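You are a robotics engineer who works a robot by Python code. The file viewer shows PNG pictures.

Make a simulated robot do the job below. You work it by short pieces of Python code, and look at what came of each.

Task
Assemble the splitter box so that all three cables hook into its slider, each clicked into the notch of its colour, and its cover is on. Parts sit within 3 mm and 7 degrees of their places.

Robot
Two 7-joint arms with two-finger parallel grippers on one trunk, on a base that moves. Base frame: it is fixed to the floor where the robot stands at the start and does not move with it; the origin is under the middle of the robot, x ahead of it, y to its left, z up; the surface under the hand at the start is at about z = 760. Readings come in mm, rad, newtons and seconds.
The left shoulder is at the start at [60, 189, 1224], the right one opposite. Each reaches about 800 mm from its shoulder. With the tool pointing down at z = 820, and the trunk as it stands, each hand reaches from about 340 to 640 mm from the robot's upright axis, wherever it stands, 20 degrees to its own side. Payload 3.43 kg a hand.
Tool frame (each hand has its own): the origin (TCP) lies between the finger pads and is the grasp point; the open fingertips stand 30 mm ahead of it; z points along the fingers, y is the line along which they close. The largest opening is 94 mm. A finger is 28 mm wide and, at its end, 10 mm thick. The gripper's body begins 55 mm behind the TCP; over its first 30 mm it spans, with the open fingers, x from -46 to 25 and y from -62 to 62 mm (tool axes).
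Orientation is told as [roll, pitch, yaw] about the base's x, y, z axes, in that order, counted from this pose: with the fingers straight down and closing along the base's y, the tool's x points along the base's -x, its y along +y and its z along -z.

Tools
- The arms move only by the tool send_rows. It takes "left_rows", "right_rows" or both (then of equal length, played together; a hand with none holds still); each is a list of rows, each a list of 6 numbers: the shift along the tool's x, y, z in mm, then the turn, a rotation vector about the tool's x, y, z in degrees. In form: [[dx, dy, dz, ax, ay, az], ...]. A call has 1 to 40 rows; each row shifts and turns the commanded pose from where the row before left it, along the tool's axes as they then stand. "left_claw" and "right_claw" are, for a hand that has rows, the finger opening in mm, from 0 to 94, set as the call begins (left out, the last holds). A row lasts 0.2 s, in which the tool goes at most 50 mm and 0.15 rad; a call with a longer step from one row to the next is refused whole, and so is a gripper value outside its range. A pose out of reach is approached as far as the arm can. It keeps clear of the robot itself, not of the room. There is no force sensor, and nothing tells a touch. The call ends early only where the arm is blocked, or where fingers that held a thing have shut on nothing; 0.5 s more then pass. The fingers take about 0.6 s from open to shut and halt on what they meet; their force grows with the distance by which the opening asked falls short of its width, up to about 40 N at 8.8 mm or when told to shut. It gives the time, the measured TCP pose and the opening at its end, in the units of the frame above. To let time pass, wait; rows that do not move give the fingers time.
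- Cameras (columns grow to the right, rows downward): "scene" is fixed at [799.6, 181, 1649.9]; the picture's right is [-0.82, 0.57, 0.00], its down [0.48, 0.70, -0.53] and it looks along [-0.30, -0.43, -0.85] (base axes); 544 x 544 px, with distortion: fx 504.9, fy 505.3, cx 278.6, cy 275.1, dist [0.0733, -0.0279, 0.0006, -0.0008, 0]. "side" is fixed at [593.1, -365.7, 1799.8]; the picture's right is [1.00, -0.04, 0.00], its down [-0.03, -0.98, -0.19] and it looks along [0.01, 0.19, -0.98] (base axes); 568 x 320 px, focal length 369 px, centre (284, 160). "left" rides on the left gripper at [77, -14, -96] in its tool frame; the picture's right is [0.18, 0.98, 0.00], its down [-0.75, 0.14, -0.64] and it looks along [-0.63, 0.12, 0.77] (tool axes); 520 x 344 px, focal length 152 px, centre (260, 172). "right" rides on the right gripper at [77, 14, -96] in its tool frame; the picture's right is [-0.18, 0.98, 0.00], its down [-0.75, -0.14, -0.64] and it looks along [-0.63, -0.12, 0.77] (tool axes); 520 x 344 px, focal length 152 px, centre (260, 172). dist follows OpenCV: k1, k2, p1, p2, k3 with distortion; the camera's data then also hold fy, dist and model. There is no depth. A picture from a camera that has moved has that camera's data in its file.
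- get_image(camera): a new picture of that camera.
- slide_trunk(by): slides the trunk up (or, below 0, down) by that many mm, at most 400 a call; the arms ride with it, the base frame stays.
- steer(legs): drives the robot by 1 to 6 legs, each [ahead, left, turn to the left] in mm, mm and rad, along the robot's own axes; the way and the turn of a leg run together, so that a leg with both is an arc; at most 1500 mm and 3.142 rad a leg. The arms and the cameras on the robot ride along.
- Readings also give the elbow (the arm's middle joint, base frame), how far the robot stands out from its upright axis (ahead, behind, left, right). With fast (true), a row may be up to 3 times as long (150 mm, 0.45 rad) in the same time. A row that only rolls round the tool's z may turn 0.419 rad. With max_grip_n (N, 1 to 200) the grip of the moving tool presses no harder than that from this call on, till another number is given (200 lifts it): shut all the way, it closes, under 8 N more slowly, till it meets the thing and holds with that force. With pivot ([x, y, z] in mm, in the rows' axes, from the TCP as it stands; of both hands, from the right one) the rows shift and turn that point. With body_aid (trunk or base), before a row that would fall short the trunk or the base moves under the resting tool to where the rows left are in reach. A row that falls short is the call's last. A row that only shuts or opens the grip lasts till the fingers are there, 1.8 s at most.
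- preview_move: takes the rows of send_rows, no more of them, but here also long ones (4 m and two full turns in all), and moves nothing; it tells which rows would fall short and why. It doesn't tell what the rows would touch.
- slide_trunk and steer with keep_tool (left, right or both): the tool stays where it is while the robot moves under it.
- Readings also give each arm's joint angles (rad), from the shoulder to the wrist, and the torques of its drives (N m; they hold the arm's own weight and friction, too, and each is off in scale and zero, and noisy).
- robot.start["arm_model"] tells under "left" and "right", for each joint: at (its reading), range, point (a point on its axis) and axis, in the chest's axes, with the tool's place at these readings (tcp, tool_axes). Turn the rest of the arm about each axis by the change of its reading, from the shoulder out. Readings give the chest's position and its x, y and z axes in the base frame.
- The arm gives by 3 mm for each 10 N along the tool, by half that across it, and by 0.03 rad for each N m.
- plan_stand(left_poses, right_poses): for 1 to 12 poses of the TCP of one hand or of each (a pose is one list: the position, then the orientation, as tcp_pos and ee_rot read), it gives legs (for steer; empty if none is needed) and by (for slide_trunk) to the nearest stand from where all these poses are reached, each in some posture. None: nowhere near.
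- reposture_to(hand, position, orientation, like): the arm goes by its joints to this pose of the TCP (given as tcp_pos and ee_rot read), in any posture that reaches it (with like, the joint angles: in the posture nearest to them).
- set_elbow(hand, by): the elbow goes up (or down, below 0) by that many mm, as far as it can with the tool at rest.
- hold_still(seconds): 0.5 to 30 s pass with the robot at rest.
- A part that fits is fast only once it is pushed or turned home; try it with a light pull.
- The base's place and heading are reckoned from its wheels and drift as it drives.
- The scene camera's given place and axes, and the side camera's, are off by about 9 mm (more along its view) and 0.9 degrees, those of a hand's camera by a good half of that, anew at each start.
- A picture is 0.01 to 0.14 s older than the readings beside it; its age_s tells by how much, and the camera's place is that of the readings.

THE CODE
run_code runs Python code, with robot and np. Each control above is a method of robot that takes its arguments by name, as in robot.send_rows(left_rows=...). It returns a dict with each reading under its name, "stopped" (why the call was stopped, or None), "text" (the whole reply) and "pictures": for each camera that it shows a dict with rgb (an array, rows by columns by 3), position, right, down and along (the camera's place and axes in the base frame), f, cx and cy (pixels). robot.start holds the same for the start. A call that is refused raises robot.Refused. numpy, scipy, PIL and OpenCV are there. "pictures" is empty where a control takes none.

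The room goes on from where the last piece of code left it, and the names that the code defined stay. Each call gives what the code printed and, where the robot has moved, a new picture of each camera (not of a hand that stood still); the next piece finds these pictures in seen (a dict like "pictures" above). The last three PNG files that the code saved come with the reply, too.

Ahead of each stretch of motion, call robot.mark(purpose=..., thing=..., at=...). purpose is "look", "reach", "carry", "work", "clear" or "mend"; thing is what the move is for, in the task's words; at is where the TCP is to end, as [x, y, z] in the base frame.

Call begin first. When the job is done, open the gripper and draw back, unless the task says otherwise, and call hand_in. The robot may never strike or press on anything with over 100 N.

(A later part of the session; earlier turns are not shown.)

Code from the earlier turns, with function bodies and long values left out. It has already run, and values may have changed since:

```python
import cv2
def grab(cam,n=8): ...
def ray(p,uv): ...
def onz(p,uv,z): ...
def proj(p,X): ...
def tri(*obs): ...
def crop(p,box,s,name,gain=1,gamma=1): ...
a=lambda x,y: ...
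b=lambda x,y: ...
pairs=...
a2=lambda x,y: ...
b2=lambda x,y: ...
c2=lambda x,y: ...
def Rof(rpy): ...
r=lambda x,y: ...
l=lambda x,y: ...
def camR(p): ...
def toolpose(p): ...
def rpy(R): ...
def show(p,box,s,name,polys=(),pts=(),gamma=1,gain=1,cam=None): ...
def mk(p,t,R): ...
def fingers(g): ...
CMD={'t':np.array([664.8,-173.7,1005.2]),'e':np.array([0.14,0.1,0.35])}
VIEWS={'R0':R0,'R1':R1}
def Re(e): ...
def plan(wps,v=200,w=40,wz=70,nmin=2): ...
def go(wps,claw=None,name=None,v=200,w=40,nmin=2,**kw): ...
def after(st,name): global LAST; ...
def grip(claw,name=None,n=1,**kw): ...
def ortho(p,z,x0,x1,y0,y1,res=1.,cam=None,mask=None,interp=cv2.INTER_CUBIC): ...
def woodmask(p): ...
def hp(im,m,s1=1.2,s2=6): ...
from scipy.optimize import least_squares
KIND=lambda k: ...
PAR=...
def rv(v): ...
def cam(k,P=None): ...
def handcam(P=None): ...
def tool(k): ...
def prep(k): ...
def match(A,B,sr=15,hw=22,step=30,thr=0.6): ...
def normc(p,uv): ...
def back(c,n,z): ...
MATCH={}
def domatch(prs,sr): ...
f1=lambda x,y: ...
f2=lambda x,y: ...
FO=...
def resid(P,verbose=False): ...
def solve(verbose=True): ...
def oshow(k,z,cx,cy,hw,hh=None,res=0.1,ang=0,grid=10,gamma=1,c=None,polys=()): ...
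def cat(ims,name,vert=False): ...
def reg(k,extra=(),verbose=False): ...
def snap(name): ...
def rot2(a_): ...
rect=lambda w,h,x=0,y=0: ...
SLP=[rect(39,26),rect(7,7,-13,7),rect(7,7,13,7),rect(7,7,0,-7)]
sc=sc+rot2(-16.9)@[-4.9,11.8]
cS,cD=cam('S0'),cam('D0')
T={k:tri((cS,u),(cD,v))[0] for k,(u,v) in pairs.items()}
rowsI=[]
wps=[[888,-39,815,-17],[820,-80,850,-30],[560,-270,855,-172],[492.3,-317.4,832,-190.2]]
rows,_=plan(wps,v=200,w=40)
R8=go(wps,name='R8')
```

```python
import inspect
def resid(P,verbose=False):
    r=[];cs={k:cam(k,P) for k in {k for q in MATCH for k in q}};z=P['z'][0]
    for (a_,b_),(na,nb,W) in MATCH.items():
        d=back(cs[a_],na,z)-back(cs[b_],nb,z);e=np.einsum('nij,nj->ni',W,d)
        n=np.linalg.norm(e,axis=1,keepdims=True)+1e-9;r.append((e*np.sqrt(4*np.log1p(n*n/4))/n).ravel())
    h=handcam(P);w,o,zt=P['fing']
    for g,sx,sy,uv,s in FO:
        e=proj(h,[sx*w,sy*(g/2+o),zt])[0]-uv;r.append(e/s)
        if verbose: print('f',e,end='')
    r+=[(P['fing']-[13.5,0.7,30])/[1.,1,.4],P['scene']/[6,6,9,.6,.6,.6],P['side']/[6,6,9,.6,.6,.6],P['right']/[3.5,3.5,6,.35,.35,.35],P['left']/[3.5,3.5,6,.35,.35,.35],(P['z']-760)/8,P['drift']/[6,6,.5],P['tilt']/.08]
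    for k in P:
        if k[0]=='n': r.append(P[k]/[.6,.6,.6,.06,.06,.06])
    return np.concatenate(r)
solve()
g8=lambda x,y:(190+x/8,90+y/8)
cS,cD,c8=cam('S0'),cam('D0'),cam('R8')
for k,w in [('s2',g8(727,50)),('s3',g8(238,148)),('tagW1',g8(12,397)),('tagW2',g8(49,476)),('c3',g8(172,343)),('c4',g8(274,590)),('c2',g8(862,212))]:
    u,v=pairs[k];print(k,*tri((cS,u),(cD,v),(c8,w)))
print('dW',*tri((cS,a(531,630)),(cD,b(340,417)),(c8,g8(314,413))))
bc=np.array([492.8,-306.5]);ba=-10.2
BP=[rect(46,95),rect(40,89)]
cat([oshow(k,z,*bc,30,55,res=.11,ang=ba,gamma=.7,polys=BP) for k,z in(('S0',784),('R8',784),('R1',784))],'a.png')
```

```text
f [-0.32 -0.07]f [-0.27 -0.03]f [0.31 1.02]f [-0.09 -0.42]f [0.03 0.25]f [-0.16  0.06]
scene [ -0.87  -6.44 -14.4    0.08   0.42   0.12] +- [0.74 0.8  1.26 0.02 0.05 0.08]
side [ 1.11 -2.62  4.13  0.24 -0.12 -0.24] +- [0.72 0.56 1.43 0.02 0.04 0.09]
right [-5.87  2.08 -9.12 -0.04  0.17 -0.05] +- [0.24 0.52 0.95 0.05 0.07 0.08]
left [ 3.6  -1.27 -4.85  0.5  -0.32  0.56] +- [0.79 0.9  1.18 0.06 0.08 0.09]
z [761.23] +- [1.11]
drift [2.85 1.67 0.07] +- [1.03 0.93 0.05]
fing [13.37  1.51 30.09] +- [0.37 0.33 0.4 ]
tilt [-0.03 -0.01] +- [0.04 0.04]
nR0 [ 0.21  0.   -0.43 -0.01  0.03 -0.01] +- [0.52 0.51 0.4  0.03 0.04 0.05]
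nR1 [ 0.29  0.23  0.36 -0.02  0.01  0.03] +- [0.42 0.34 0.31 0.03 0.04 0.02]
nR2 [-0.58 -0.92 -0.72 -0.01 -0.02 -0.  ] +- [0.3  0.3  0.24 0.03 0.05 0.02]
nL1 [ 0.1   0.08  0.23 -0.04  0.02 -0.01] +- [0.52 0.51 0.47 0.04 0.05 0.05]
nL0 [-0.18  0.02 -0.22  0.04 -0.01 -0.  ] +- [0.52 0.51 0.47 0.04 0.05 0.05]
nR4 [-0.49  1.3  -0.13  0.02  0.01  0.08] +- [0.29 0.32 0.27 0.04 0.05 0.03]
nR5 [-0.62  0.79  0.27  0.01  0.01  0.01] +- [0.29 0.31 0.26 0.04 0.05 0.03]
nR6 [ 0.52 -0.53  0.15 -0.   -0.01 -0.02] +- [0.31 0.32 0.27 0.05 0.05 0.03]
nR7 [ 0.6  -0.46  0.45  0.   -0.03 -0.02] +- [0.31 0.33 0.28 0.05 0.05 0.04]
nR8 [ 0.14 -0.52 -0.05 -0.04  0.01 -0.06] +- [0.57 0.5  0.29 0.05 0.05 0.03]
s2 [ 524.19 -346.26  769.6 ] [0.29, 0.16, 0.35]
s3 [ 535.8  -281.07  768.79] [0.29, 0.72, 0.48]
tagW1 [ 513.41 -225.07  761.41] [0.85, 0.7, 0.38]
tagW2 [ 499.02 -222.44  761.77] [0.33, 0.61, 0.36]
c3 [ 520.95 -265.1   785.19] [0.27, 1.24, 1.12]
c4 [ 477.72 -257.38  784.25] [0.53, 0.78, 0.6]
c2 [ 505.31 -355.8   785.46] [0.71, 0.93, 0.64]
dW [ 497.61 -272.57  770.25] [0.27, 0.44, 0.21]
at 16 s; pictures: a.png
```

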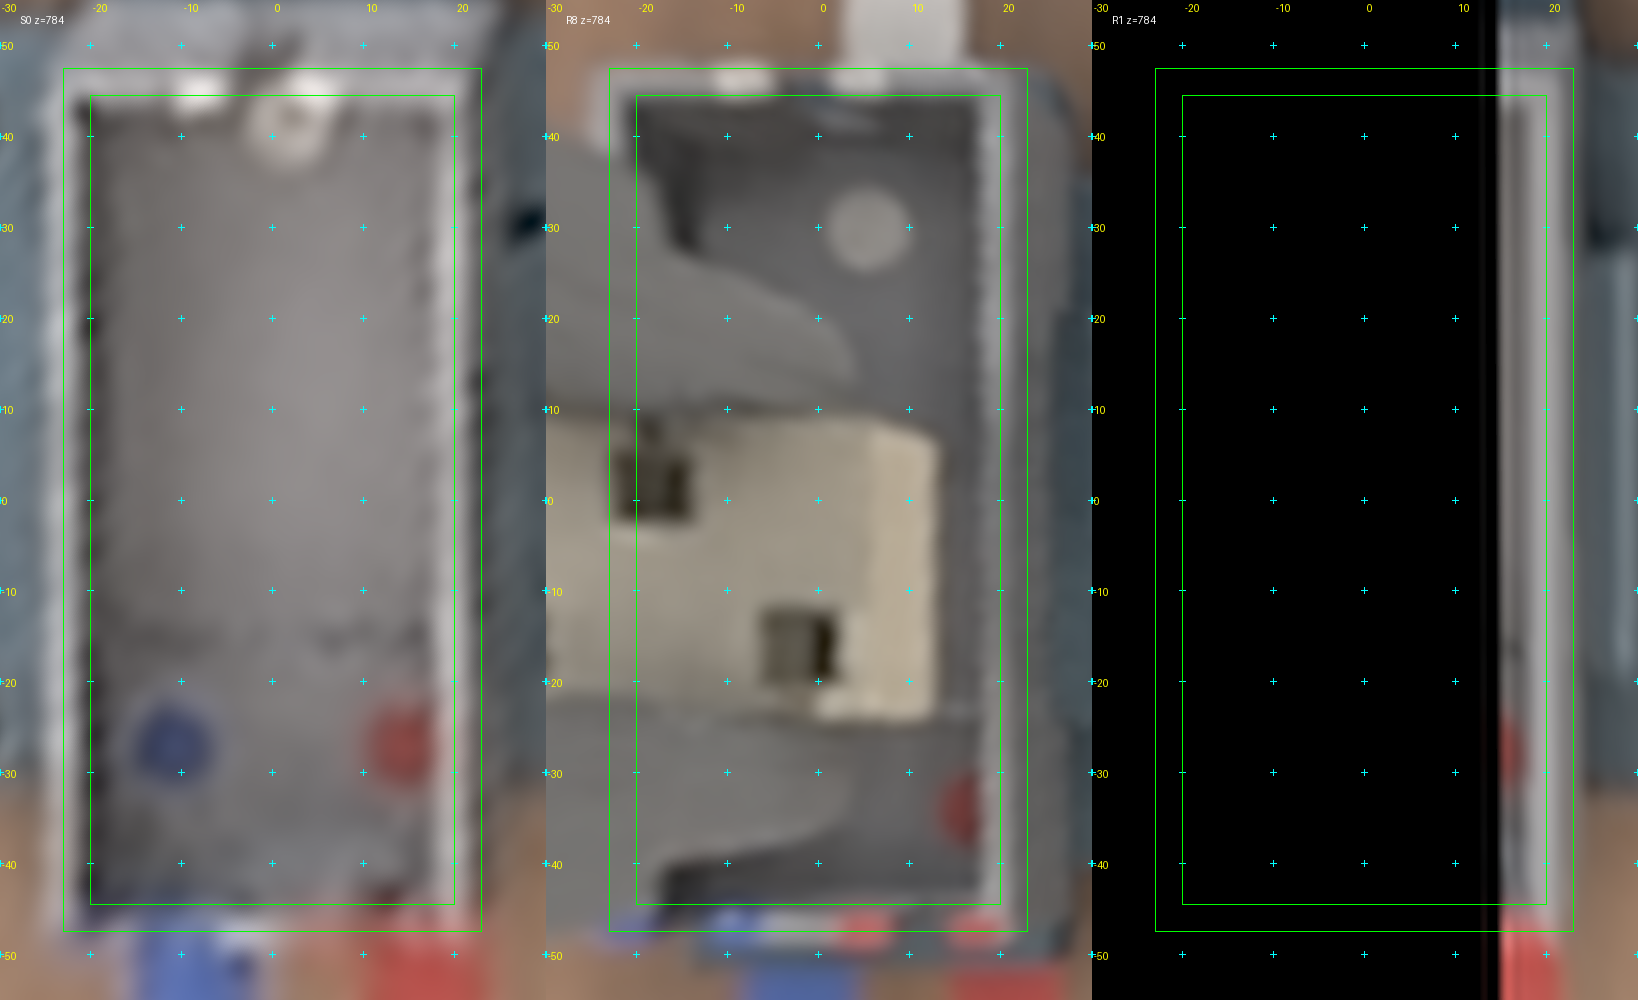

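```python
ZT=PAR['z'][0];ZR=785.1
bc=bc+rot2(ba)@[-1.25,-0.8];print(bc)
def sample(k,z,c0,ang,U,V,c=None):
    c=c or cam(k);xy=np.stack([U,V],-1)@rot2(ang).T+c0
    Pn=np.concatenate([xy,np.full(U.shape+(1,),z)],-1).reshape(-1,3)
    uv=(proj(c,Pn)-.5).astype(np.float32).reshape(*U.shape,2)
    return cv2.remap(VIEWS[k]['rgb'].astype(np.float32),uv[...,0],uv[...,1],cv2.INTER_CUBIC)
def prof(k,z,c0,ang,axis,lo,hi,a0,a1,c=None):
    s=np.arange(lo,hi,.1);o=np.arange(a0,a1,.5);A,B=np.meshgrid(s,o)
    g=(sample(k,z,c0,ang,A,B,c) if axis==0 else sample(k,z,c0,ang,B,A,c)).mean((0,2));return s,g
def edges(*a_,**kw):
    s,g=prof(*a_,**kw);d=np.gradient(cv2.GaussianBlur(g[None].astype(float),(0,0),3)[0]);return round(s[d.argmax()],2),round(s[d.argmin()],2)
for k in ('R8','S0','R1','D0'):
    print(k,'+x wall',[edges(k,ZR,bc,ba,0,17,25,y,y+15) for y in(-30,-5,25)])
for k in ('S0','D0','R0'):
    print(k,'-x wall',[edges(k,ZR,bc,ba,0,-26,-17,y,y+15) for y in(-35,-5,25)])
print(edges('R8',ZR,bc,ba,0,-26,-17,40,44),'+y',edges('R8',ZR,bc,ba,1,42,51,-9,-4),edges('R8',ZR,bc,ba,1,42,51,-19,-12),'-y',edges('R8',ZR,bc,ba,1,-50,-42,-3,3))
def pockets(k,z,c0,ang,c=None,which=((-13,7),(13,7),(0,-7))):
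    out=[]
    for x,y in which:
        r_,f_=edges(k,z,c0,ang,0,x-5.3,x+5.3,y-2,y+2,c=c);r2,f2_=edges(k,z,c0,ang,1,y-5,y+5,x+1.5,x+3,c=c)
        out.append([(r_+f_)/2-x,(r2+f2_)/2-y,r_-f_,r2-f2_])
    return np.array(out)
t7,R7m=tool('R7');print(t7,rpy(R7m))
for z in (ZT+10,ZT+11):
  for k in('R5','S5','R6','R7'): print(z,k,pockets(k,z,t7[:2],-16.9).ravel())
cat([oshow('R7',ZT+11,*t7[:2],28,ang=-16.9,res=.08,polys=SLP),oshow('R5',ZT+11,*t7[:2],28,ang=-16.9,res=.08,polys=SLP)],'a.png')
```

```text
[ 491.43 -307.07]
R8 +x wall [(np.float64(19.8), np.float64(22.8)), (np.float64(19.8), np.float64(22.7)), (np.float64(19.7), np.float64(22.8))]
S0 +x wall [(np.float64(19.7), np.float64(22.7)), (np.float64(19.7), np.float64(22.8)), (np.float64(19.5), np.float64(22.7))]
R1 +x wall [(np.float64(19.8), np.float64(22.5)), (np.float64(19.8), np.float64(23.6)), (np.float64(19.6), np.float64(22.9))]
D0 +x wall [(np.float64(19.4), np.float64(23.3)), (np.float64(19.1), np.float64(22.8)), (np.float64(19.1), np.float64(22.7))]
S0 -x wall [(np.float64(-23.3), np.float64(-20.0)), (np.float64(-23.3), np.float64(-20.1)), (np.float64(-23.3), np.float64(-20.2))]
D0 -x wall [(np.float64(-23.6), np.float64(-19.9)), (np.float64(-23.9), np.float64(-20.2)), (np.float64(-23.6), np.float64(-20.1))]
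R0 -x wall [(np.float64(-24.9), np.float64(-19.6)), (np.float64(-24.6), np.float64(-19.8)), (np.float64(-18.9), np.float64(-25.4))]
(np.float64(-23.1), np.float64(-19.7)) +y (np.float64(44.8), np.float64(48.3)) (np.float64(44.9), np.float64(48.3)) -y (np.float64(-47.8), np.float64(-44.3))
[890.9  -37.8  790.91] [ -0.01   0.02 -16.96]
771.2325198004615 R5 [-1.6   0.55  6.6   4.1   3.   -1.1  -3.2   2.   -1.7  -3.    6.2  -2.8 ]
771.2325198004615 S5 [-2.45  0.2   4.7   7.6   2.75  0.3  -2.5   7.4  -1.8  -3.95  6.   -1.3 ]
771.2325198004615 R6 [-1.5   0.95  6.6   6.9  -1.3   0.8   6.6   6.4  -1.4   0.55  6.6   7.1 ]
771.2325198004615 R7 [-3.55 -2.35  2.1   2.3  -0.75  0.2   6.7   7.2  -1.1   0.    7.    7.  ]
772.2325198004615 R5 [-1.75  0.45  6.3   3.3   2.65 -1.7  -3.3   2.   -1.9  -1.4   6.   -6.4 ]
772.2325198004615 S5 [-2.55 -1.75  4.7   3.3   2.6   0.4  -2.6   7.4  -1.85 -3.8   5.9  -1.4 ]
772.2325198004615 R6 [-1.8   2.7   6.2  -1.4   2.85  2.9  -3.3   2.2  -1.85 -0.85  6.1  -7.5 ]
772.2325198004615 R7 [-3.9  -2.3   1.8   2.2   3.2   2.95 -2.8   1.9  -1.5   0.35  6.6   6.9 ]
at 16 s; pictures: a.png
```

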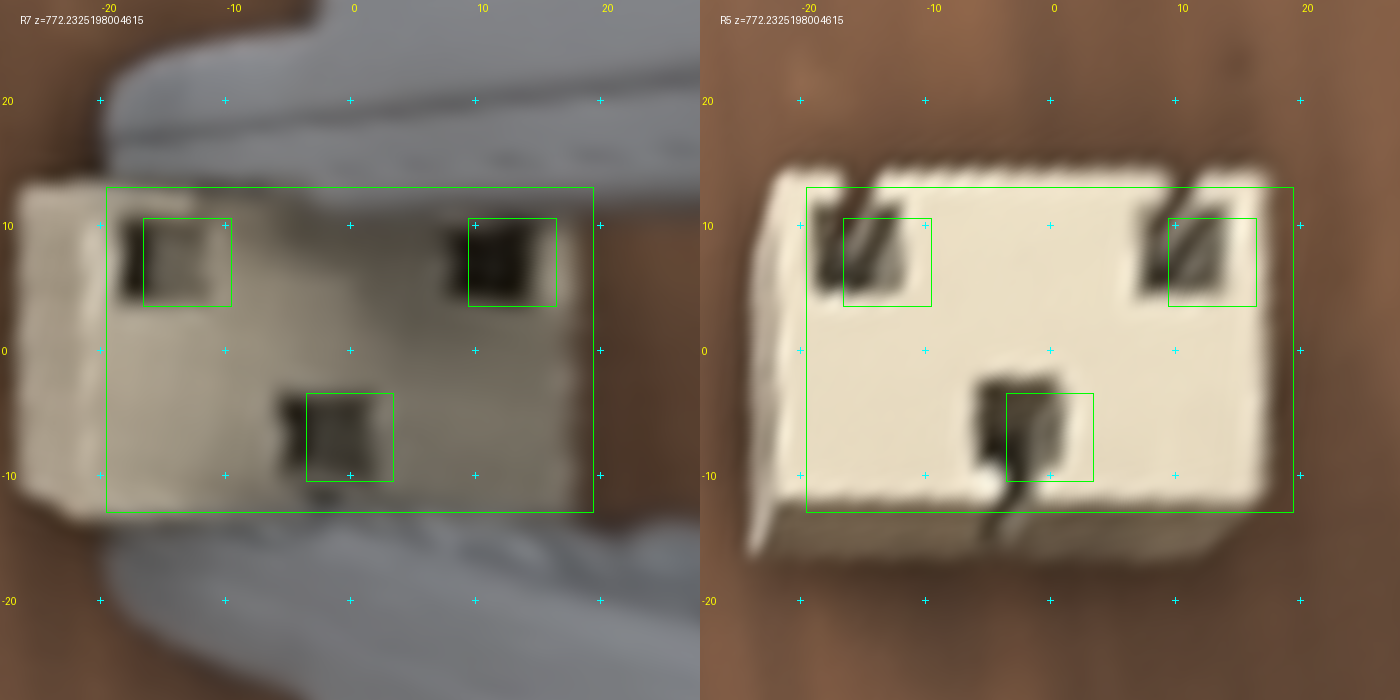

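```python
bc=bc+rot2(ba)@[-0.15,0.2]
s0=t7[:2]+rot2(-16.9)@[-1.8,0.8]
for h in (10,11):
  z=ZT+h
  for k in('R5','S5','R6','R7'): print(h,k,pockets(k,z,s0,-16.9)[:,:2].ravel(),'far',edges(k,z,s0,-16.9,0,16,23,-10,0)[1],'near bottom',edges(k,ZT,s0,-16.9,0,-23,-16,-9,9)[0])
print(edges('S5',ZT+10.5,s0,-16.9,0,-24,-16,-9,9))
def heldcam(k,ref):
    return mk(VIEWS[k],cam(ref)['position'],camR(cam(ref)))
print('R8 held',pockets('R8',ZT+11,s0,-16.9,c=heldcam('R8','R7'))[:,:2].ravel(),edges('R8',ZT,s0,-16.9,0,-23,-16,-9,9,c=heldcam('R8','R7')))
import matplotlib;matplotlib.use('Agg')
```

```text
10 R5 [-0.15  0.75 -0.15  0.75 -0.25  0.65] far 19.5 near bottom -20.2
10 S5 [-1.15 -0.35 -0.25 -0.45 -0.45 -0.2 ] far 18.9 near bottom -19.9
10 R6 [ 0.15  0.05  0.5  -0.2   0.1   0.  ] far 19.9 near bottom -20.1
10 R7 [-1.8  -0.7   1.05 -0.85  0.55 -0.7 ] far 20.5 near bottom -19.8
11 R5 [-0.5   0.25 -0.55  0.25 -0.5   0.35] far 19.0 near bottom -20.2
11 S5 [-1.25 -0.25 -0.5  -0.25 -0.6   0.  ] far 18.8 near bottom -19.9
11 R6 [-0.45  0.15 -0.25 -0.05 -0.55 -0.05] far 19.1 near bottom -20.1
11 R7 [-2.3  -0.75  0.35 -0.45 -0.05 -0.65] far 19.7 near bottom -19.8
(np.float64(-21.3), np.float64(-17.2))
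R8 held [ 0.1  -0.95  0.05 -1.   -0.05 -1.05] (np.float64(-19.8), np.float64(-17.3))
Traceback (most recent call last):
  File "code21", line 11, in <module>
    import matplotlib;matplotlib.use('Agg')
    ^^^^^^^^^^^^^^^^^
ModuleNotFoundError: No module named 'matplotlib'
at 16 s; pictures: none, as the robot has not moved
```

```python
BP=[rect(45.8,95.6),rect(39.8,89.6)]
cat([oshow(k,z,*bc,30,55,res=.11,ang=ba,gamma=.6,polys=BP) for k,z in(('S0',770.2),('R8',770.2),('R1',770.2))],'a.png')
T={k:tri((cS,u),(cD,v))[0] for k,(u,v) in pairs.items()}
rowsI=[]
for n in 'BRW':
    d_=T['ball'+n]-T['f'+n];an=np.degrees(np.arctan2(d_[1],d_[0]));m=T['f'+n][:2]+rot2(an)@[20,0];print(n,T['f'+n],T['ball'+n],an)
    rowsI.append(np.hstack([np.array(oshow(k,ZT+6,*m,52,15,ang=an,res=.12,gamma=.8)) for k in ('S0','R8')]))
cat(rowsI,'b.png',True)
crop(R8,(350,25,470,85),11,'c.png')
```

```text
B [ 420.75 -450.62  770.28] [ 433.81 -406.52  770.67] 73.50054484250548
R [ 513.72 -476.22  771.54] [ 518.28 -430.93  770.63] 84.24038654976938
W [ 441.51 -156.94  772.05] [ 444.08 -220.01  769.54] -87.6662087767296
at 16 s; pictures: a.png, b.png, c.png
```

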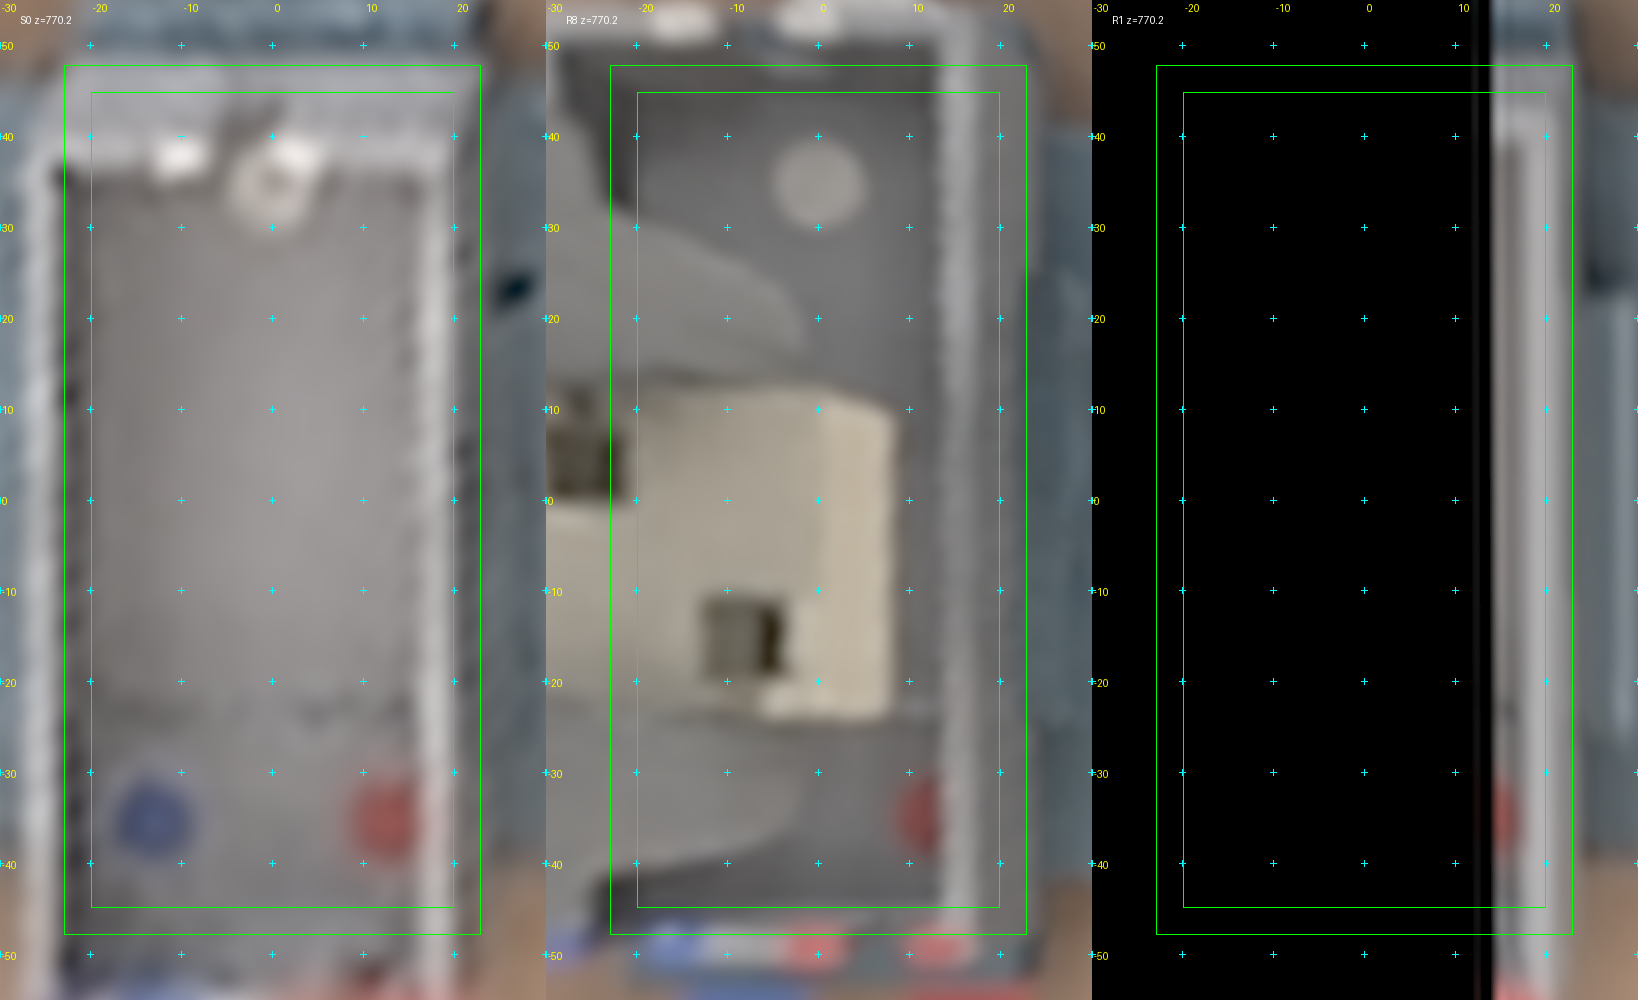

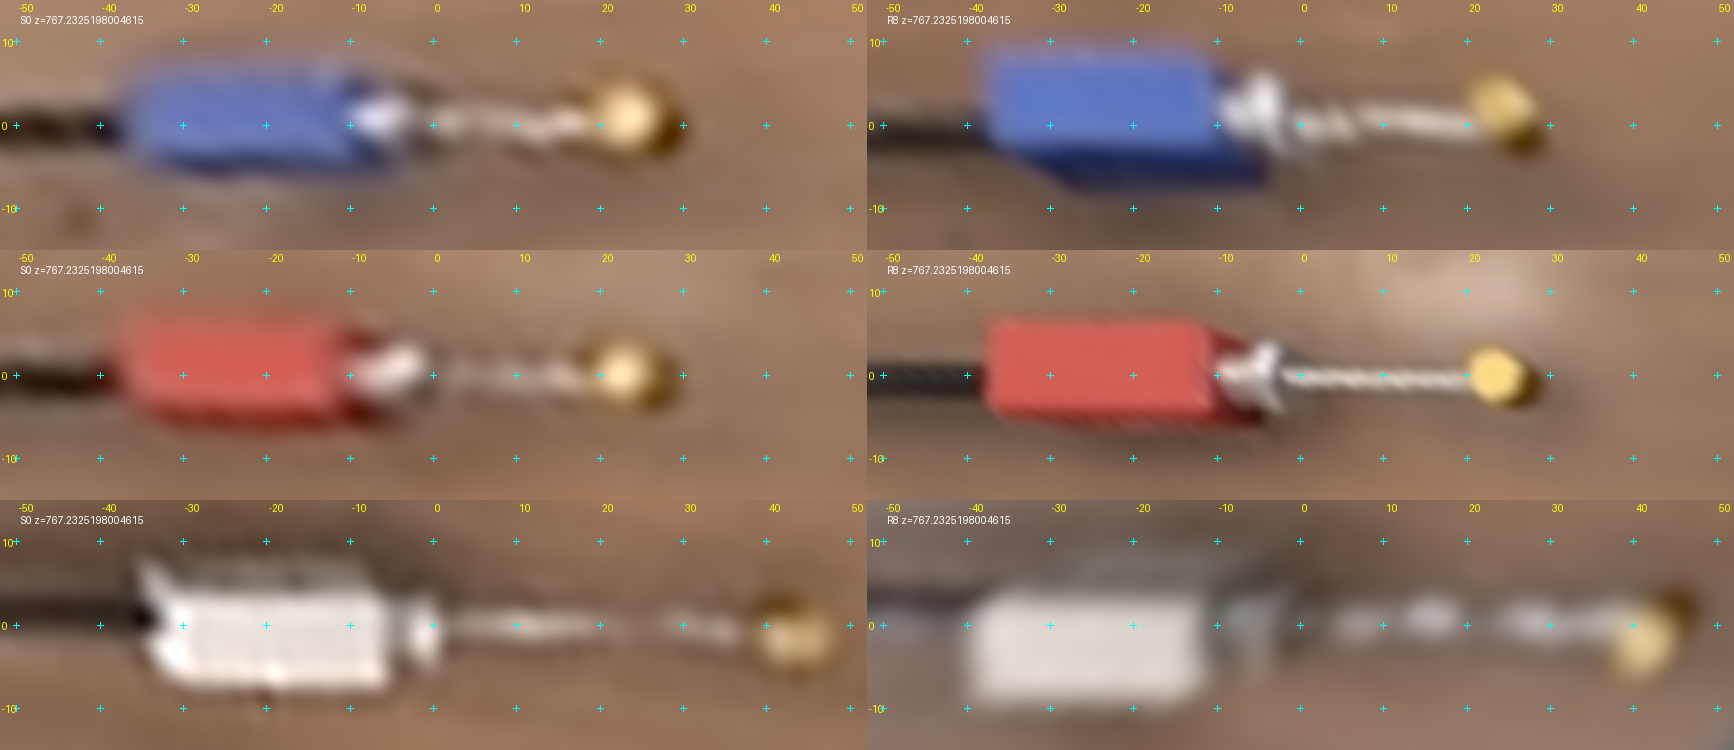

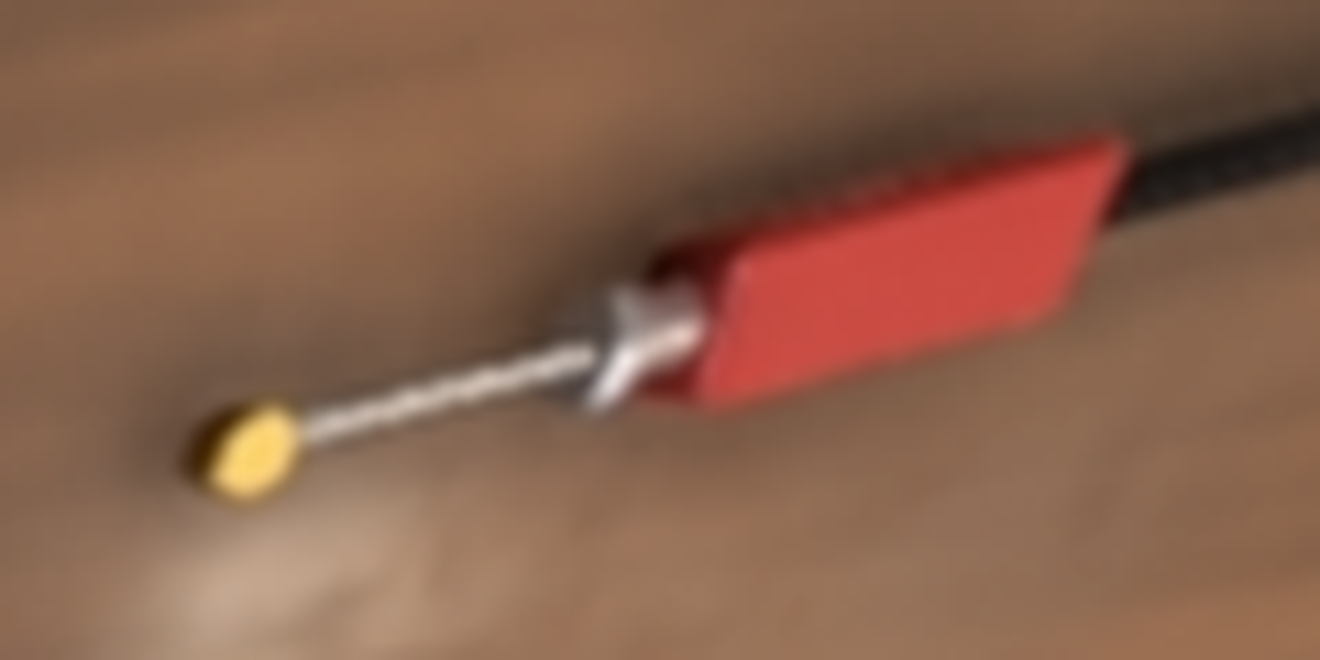

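```python
rowsI=[]
CAB={}
for n in 'BRW':
    d_=T['ball'+n]-T['f'+n];an=np.degrees(np.arctan2(d_[1],d_[0]));CAB[n]=[T['f'+n][:2].copy(),an]
    c0=CAB[n][0]
    for k in('S0','D0','R8'):
      for h in (10,11,12):
        z=ZT+h
        U,V=np.meshgrid(np.arange(-20,20,.1),np.arange(-10,10,.1));im=sample(k,z,c0,an,U,V)
        g={'B':im[...,2]-im[...,0]*.5,'R':im[...,0]-im[...,1],'W':im[...,2]}[n]
        gx=np.gradient(g[70:130].mean(0));gy=np.gradient(g[:,120:280].mean(1))
        print(n,k,h,np.array([U[0,gx[:150].argmax()],U[0,250+gx[250:350].argmin()],V[gy.argmax(),0],V[gy.argmin(),0]]))
for n in 'BRW':
    c0,an=CAB[n];m=c0+rot2(an)@[25,0]
    rowsI.append(np.hstack([np.array(oshow(k,ZT+8.5,*m,45,10,ang=an,res=.1,gamma=.8,grid=5)) for k in ('S0','R8')]))
cat(rowsI,'b.png',True)
```

```text
B S0 10 [-14.   12.   -4.2   6.2]
B S0 11 [-13.4  12.6  -4.5   6.3]
B S0 12 [-12.2  13.7  -4.8   6. ]
B D0 10 [-14.4  12.4  -4.6   7. ]
B D0 11 [-14.4  12.8  -4.6   6.6]
B D0 12 [-14.3  12.8  -4.6   6.4]
B R8 10 [-13.5  12.5  -5.    6.5]
B R8 11 [-12.6  13.4  -5.6   5.8]
B R8 12 [-12.   14.1  -6.2   5.1]
R S0 10 [-14.2  12.5  -6.1   5.2]
R S0 11 [-13.4  13.1  -6.1   5.4]
R S0 12 [-12.2  14.1  -5.9   4.9]
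R D0 10 [-14.2  11.6  -5.1   5.7]
R D0 11 [-14.   11.6  -5.2   5.5]
R D0 12 [-13.9  11.7  -5.2   5.4]
R R8 10 [-13.9  12.5  -5.7   5.2]
R R8 11 [-13.1  13.8  -6.3   4.9]
R R8 12 [-12.2  14.5  -6.3   4.7]
W S0 10 [-14.6  12.4  -5.6   5. ]
W S0 11 [-14.9  12.   -5.    5.5]
W S0 12 [-15.2  11.6  -4.6   6. ]
W D0 10 [-13.3  11.9  -5.7   5.2]
W D0 11 [-13.   12.2  -5.9   5.5]
W D0 12 [-12.7  12.3  -5.5   5.5]
W R8 10 [-14.   11.5  -5.9   5.5]
W R8 11 [-13.2  13.   -5.1   6.1]
W R8 12 [-11.8  14.   -4.3   6.9]
at 16 s; pictures: b.png
```

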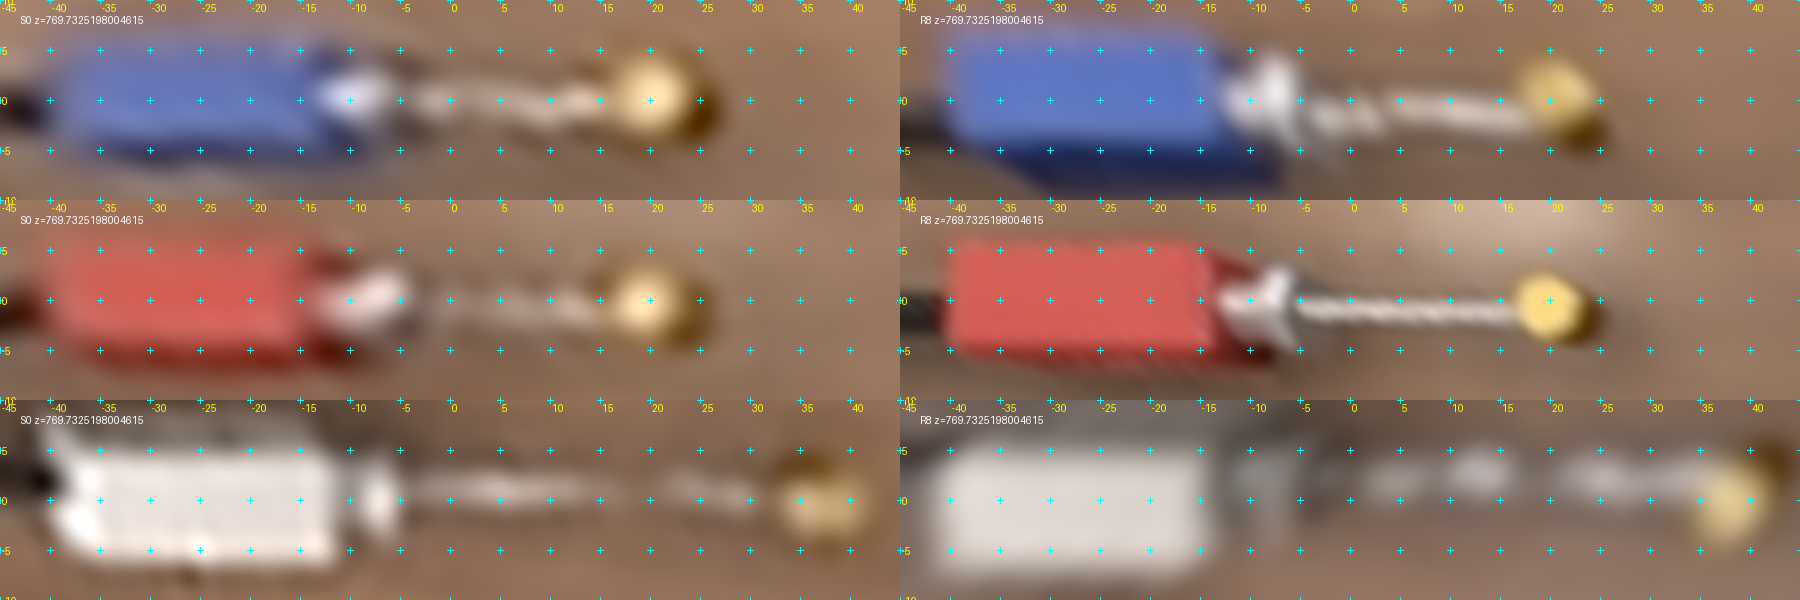

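```python
_PC={}
def reg2(k,refs=('S0','D0','R8','R1'),quiet=False):
    PAR['n'+k]=np.zeros(6)
    for sr in (5,3):
        A=prep(k);ms=[]
        for r_ in refs:
            if r_ not in _PC: _PC[r_]=prep(r_)
            m=match(A,_PC[r_],sr,hw=18,step=20)
            if len(m): ms.append((normc(VIEWS[k],[x[0] for x in m]),back(cam(r_),normc(VIEWS[r_],[x[1] for x in m]),ZT),np.array([x[2] for x in m])))
        na,Xb,W=[np.concatenate(x) for x in zip(*ms)]
        def f(x):
            PAR['n'+k]=x;e=np.einsum('nij,nj->ni',W,back(cam(k),na,ZT)-Xb);n=np.linalg.norm(e,axis=1,keepdims=True)+1e-9
            return np.r_[(e*np.sqrt(np.log1p(n*n))/n).ravel(),x/[.8,.8,.8,.07,.07,.07]]
        s=least_squares(f,PAR['n'+k]+1e-3);PAR['n'+k]=s.x
    t,R=tool(k)
    if not quiet: print(k,'tool',t,rpy(R),'minus cmd',t-VIEWS[k]['cmd'][:3],'noise',s.x,len(na))
def tobox(X):
    X=np.array(X,float);return np.r_[rot2(ba).T@(X[:2]-bc),X[2]]
def frombox(X): return np.r_[bc+rot2(ba)@np.array(X[:2],float),X[2]]
def intool(k,X): t,R=tool(k);return R.T@(np.array(X)-t)
def outtool(k,x): t,R=tool(k);return t+R@x
sl_c=intool('R7',np.r_[s0+rot2(-16.9)@[-0.15,-1.0],ZT]);sl_e=intool('R7',np.r_[s0+rot2(-16.9)@[-19.65,-1.0],ZT])
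def slstate(k):
    c=tobox(outtool(k,sl_c));e=tobox(outtool(k,sl_e));print('slider bottom in box',c,'angle',np.degrees(np.arctan2(e[1]-c[1],e[0]-c[0])));return c
print(sl_c);c=slstate('R8')
def delta(cur,want): d_=np.array(want,float)-cur;return np.r_[rot2(ba)@d_[:2],d_[2]]
tgt=CMD['t']+delta(c,[0,-9.1,ZR+3]);print(tgt)
robot.mark(purpose='carry',thing='slider',at=[tgt[0],tgt[1],800])
R9=go([list(tgt)+[-190.15]],name='R9',v=40)
reg2('R9');slstate('R9')
crop(R9,(190,90,350,190),8,'a.png',gamma=.7)
```

```text
[ 1.94 -0.2  29.68]
slider bottom in box [  3.25  -9.25 803.75] angle -0.054733599247906675
[ 489.13 -316.68  816.35]
stopped None | cmd [ 489.13 -316.68  816.35] [   0.      0.   -190.15] | read [487.3, -316.2, 817.6] [  0.06   0.23 169.71] | cam [ 486.11 -316.01  817.68] [ -0.01   0.24 169.74] | gap 25.2
  q [1.354, 0.955, 0.553, 1.559, 0.037, 0.073, 1.937] tau [-0.22, -13.24, -6.4, 0.76, -0.24, -0.09, 0.19] chest [349.3, 209.8, 1223.4]
R9 tool [ 486.63 -315.55  817.97] [ -0.02   0.24 169.73] minus cmd [-2.5   1.13  1.61] noise [ 0.53  0.39  0.26  0.04  0.01 -0.  ] 164
slider bottom in box [ -1.01  -9.19 788.3 ] angle -0.009966818971012252
at 17 s; pictures: scene, right, side, a.png
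```

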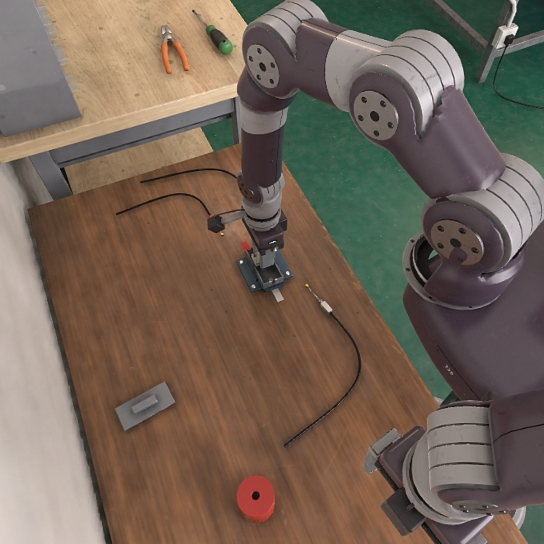

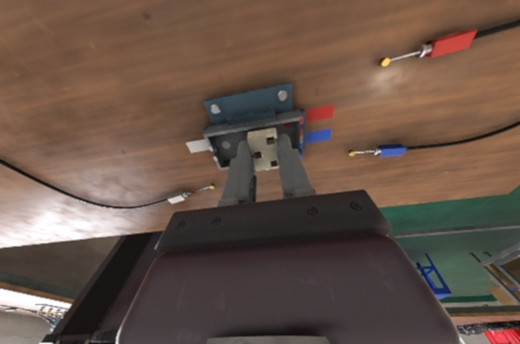

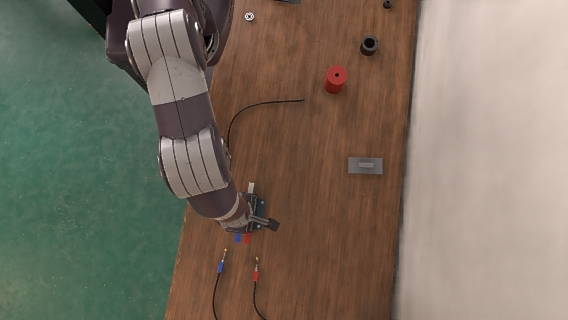

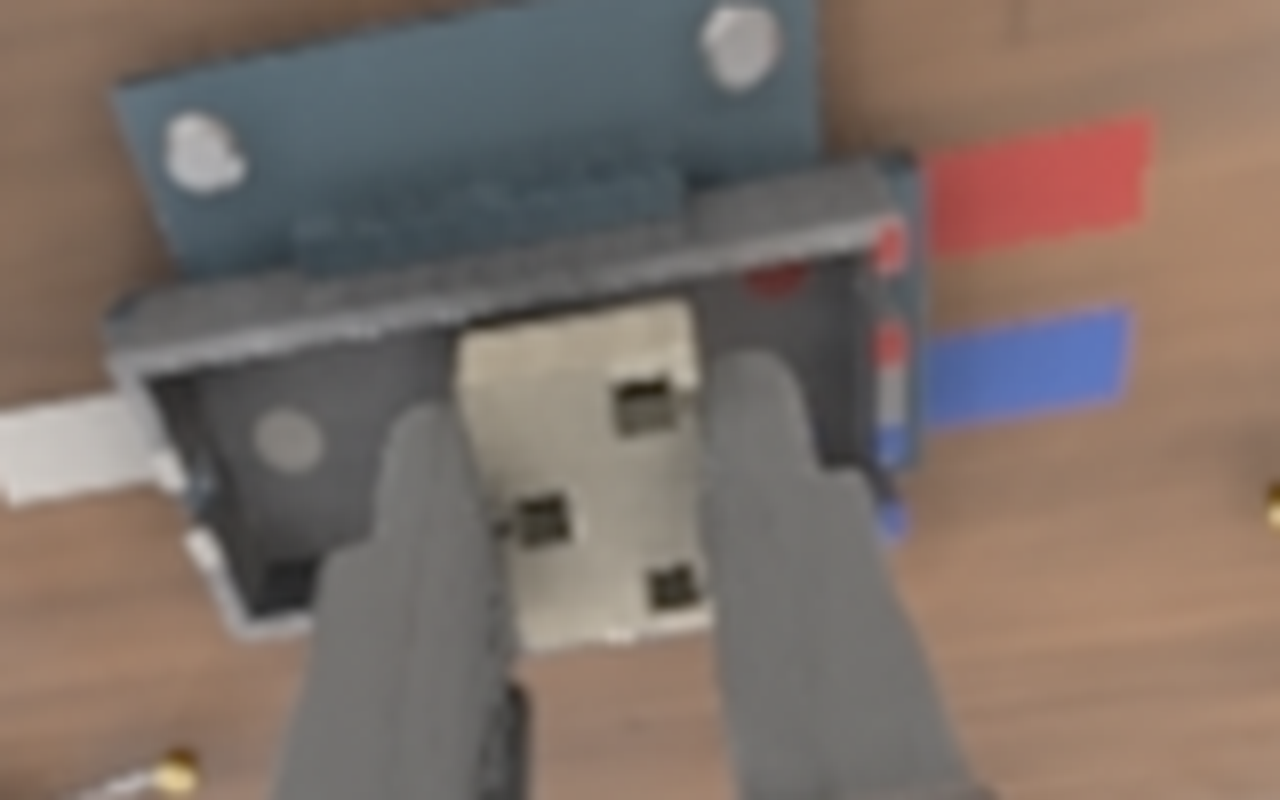

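```python
c=slstate('R9')
tgt=CMD['t']+delta(c,[-0.15,-9.1,ZR+0.7])
R10=go([list(tgt)],name='R10',v=10)
reg2('R10');c=slstate('R10')
print([edges('R10',ZR,bc,ba,0,17,25,y,y+10) for y in(-40,10,25)],edges('R10',ZR,bc,ba,0,-26,-17,39,44))
crop(R10,(190,90,350,190),8,'a.png',gamma=.7)
```

```text
slider bottom in box [ -1.01  -9.19 788.3 ] angle -0.009966818971012252
stopped None | cmd [ 489.99 -316.74  813.86] [   0.      0.   -190.15] | read [489.4, -316.3, 815.1] [  0.06   0.23 169.71] | cam [ 487.21 -316.71  816.32] [  0.08   0.19 169.71] | gap 25.2
  q [1.351, 0.963, 0.553, 1.552, 0.038, 0.072, 1.939] tau [-0.2, -12.5, -6.92, 0.35, -0.17, -0.17, 0.15] chest [349.3, 209.9, 1223.4]
R10 tool [ 487.46 -315.55  815.94] [  0.04   0.22 169.74] minus cmd [-2.54  1.19  2.08] noise [ 0.21  1.09 -0.38  0.06 -0.03  0.03] 170
slider bottom in box [ -0.2   -9.08 786.27] angle -0.009386775101370022
[(np.float64(20.0), np.float64(22.9)), (np.float64(19.9), np.float64(22.9)), (np.float64(19.8), np.float64(22.9))] (np.float64(-23.0), np.float64(-19.2))
at 17 s; pictures: scene, side, a.png
```

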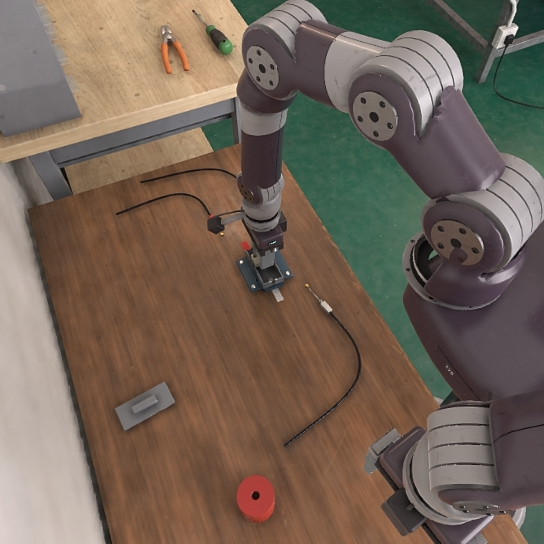

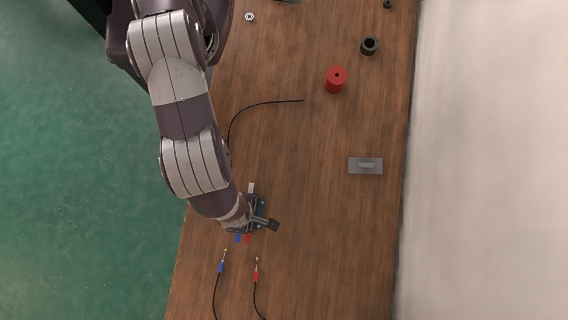

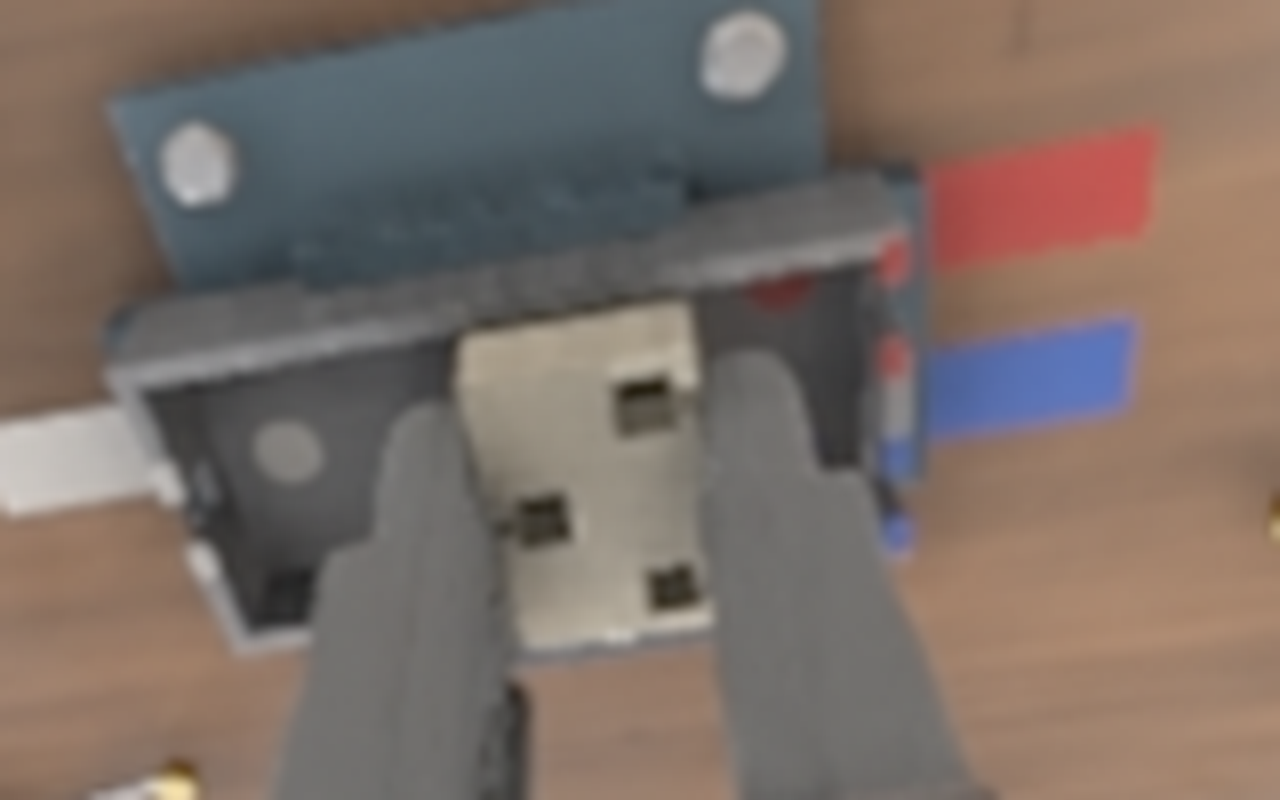

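```python
tgt=CMD['t']+delta(c,[0.0,-9.1,ZR-6])
R11=go([list(tgt)],name='R11',v=14)
reg2('R11');c=slstate('R11')
print('held',pockets('R11',ZT+11,s0,-16.9,c=heldcam('R11','R7'))[:,:2].ravel())
crop(R11,(180,90,360,190),8,'a.png',gamma=.7)
```

```text
stopped None | cmd [ 490.19 -316.79  806.69] [   0.      0.   -190.15] | read [488.1, -315.8, 808.0] [  0.06   0.23 169.71] | cam [ 488.23 -315.23  810.06] [  0.03   0.25 169.69] | gap 25.2
  q [1.351, 0.986, 0.553, 1.532, 0.04, 0.066, 1.936] tau [-0.27, -12.7, -6.95, 0.38, -0.24, -0.02, 0.2] chest [349.4, 209.9, 1223.4]
R11 tool [ 487.72 -315.51  808.87] [  0.02   0.24 169.74] minus cmd [-2.47  1.29  2.18] noise [-0.46 -0.28 -1.23  0.04  0.02  0.05] 137
slider bottom in box [  0.06  -8.98 779.2 ] angle -0.002043437440253834
held [ 0.05 -0.95  0.05 -1.    0.   -1.05]
at 18 s; pictures: scene, right, side, a.png
```

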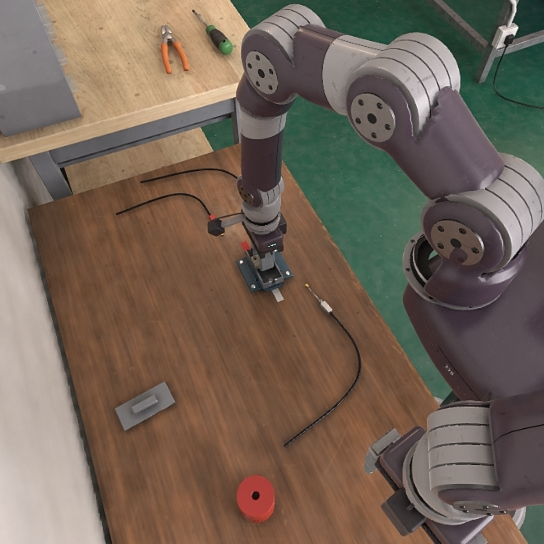

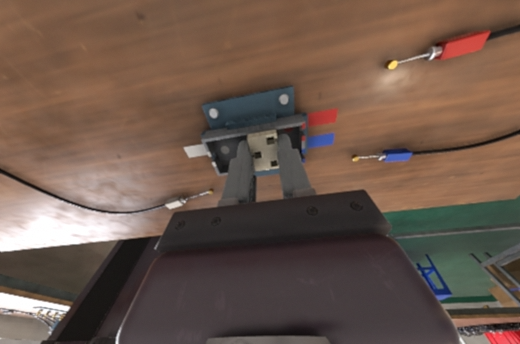

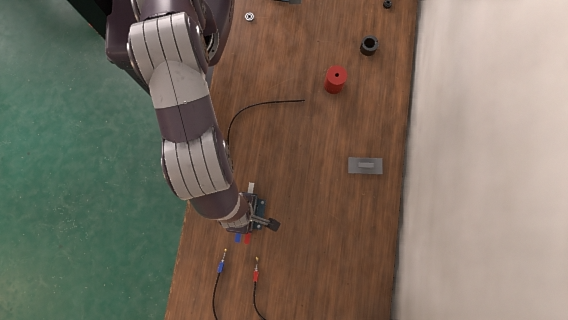

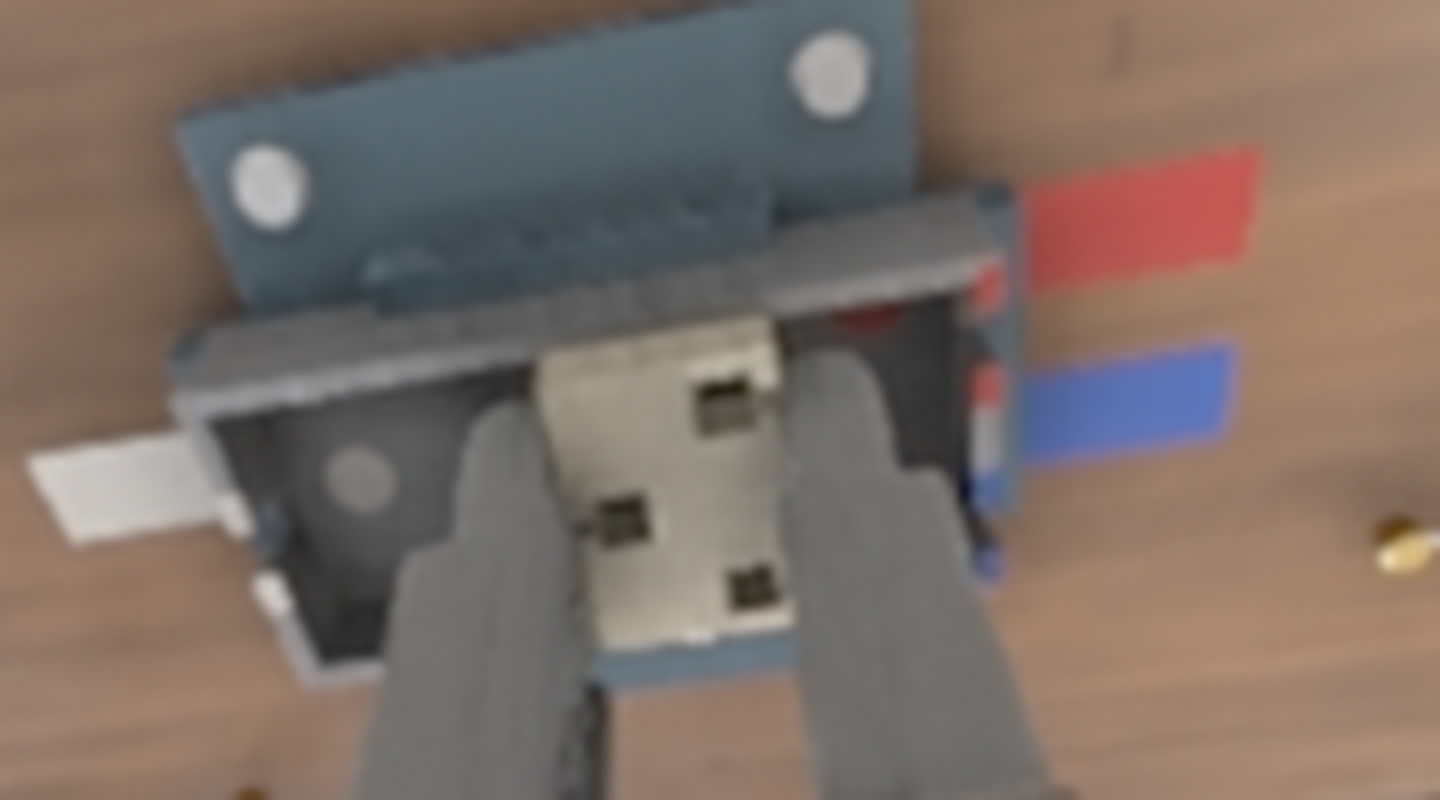

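```python
tgt=CMD['t']+delta(c,[0.0,-9.2,770.0])
R12=go([list(tgt)],name='R12',v=16)
reg2('R12');c=slstate('R12')
print('held',pockets('R12',ZT+11,s0,-16.9,c=heldcam('R12','R7'))[:,:2].ravel())
crop(R12,(180,90,360,190),8,'a.png',gamma=.7)
```

```text
stopped None | cmd [ 490.09 -317.    797.49] [   0.      0.   -190.15] | read [489.2, -317.1, 801.5] [  0.34   0.17 169.65] | cam [ 487.93 -316.55  802.39] [  0.34   0.25 169.7 ] | gap 25.2
  q [1.351, 1.012, 0.55, 1.511, 0.028, 0.061, 1.95] tau [0.74, -10.44, -5.71, 0.63, -0.12, -0.35, 0.13] chest [349.2, 210.8, 1224.7]
R12 tool [ 488.03 -315.74  802.13] [  0.25   0.26 169.77] minus cmd [-2.07  1.25  4.64] noise [ 0.09  0.69 -0.28  0.12 -0.02  0.07] 126
slider bottom in box [  0.41  -9.28 772.46] angle 0.026496193902770988
held [ 0.05 -0.95  0.05 -1.   -0.05 -1.05]
at 19 s; pictures: scene, right, side, a.png
```

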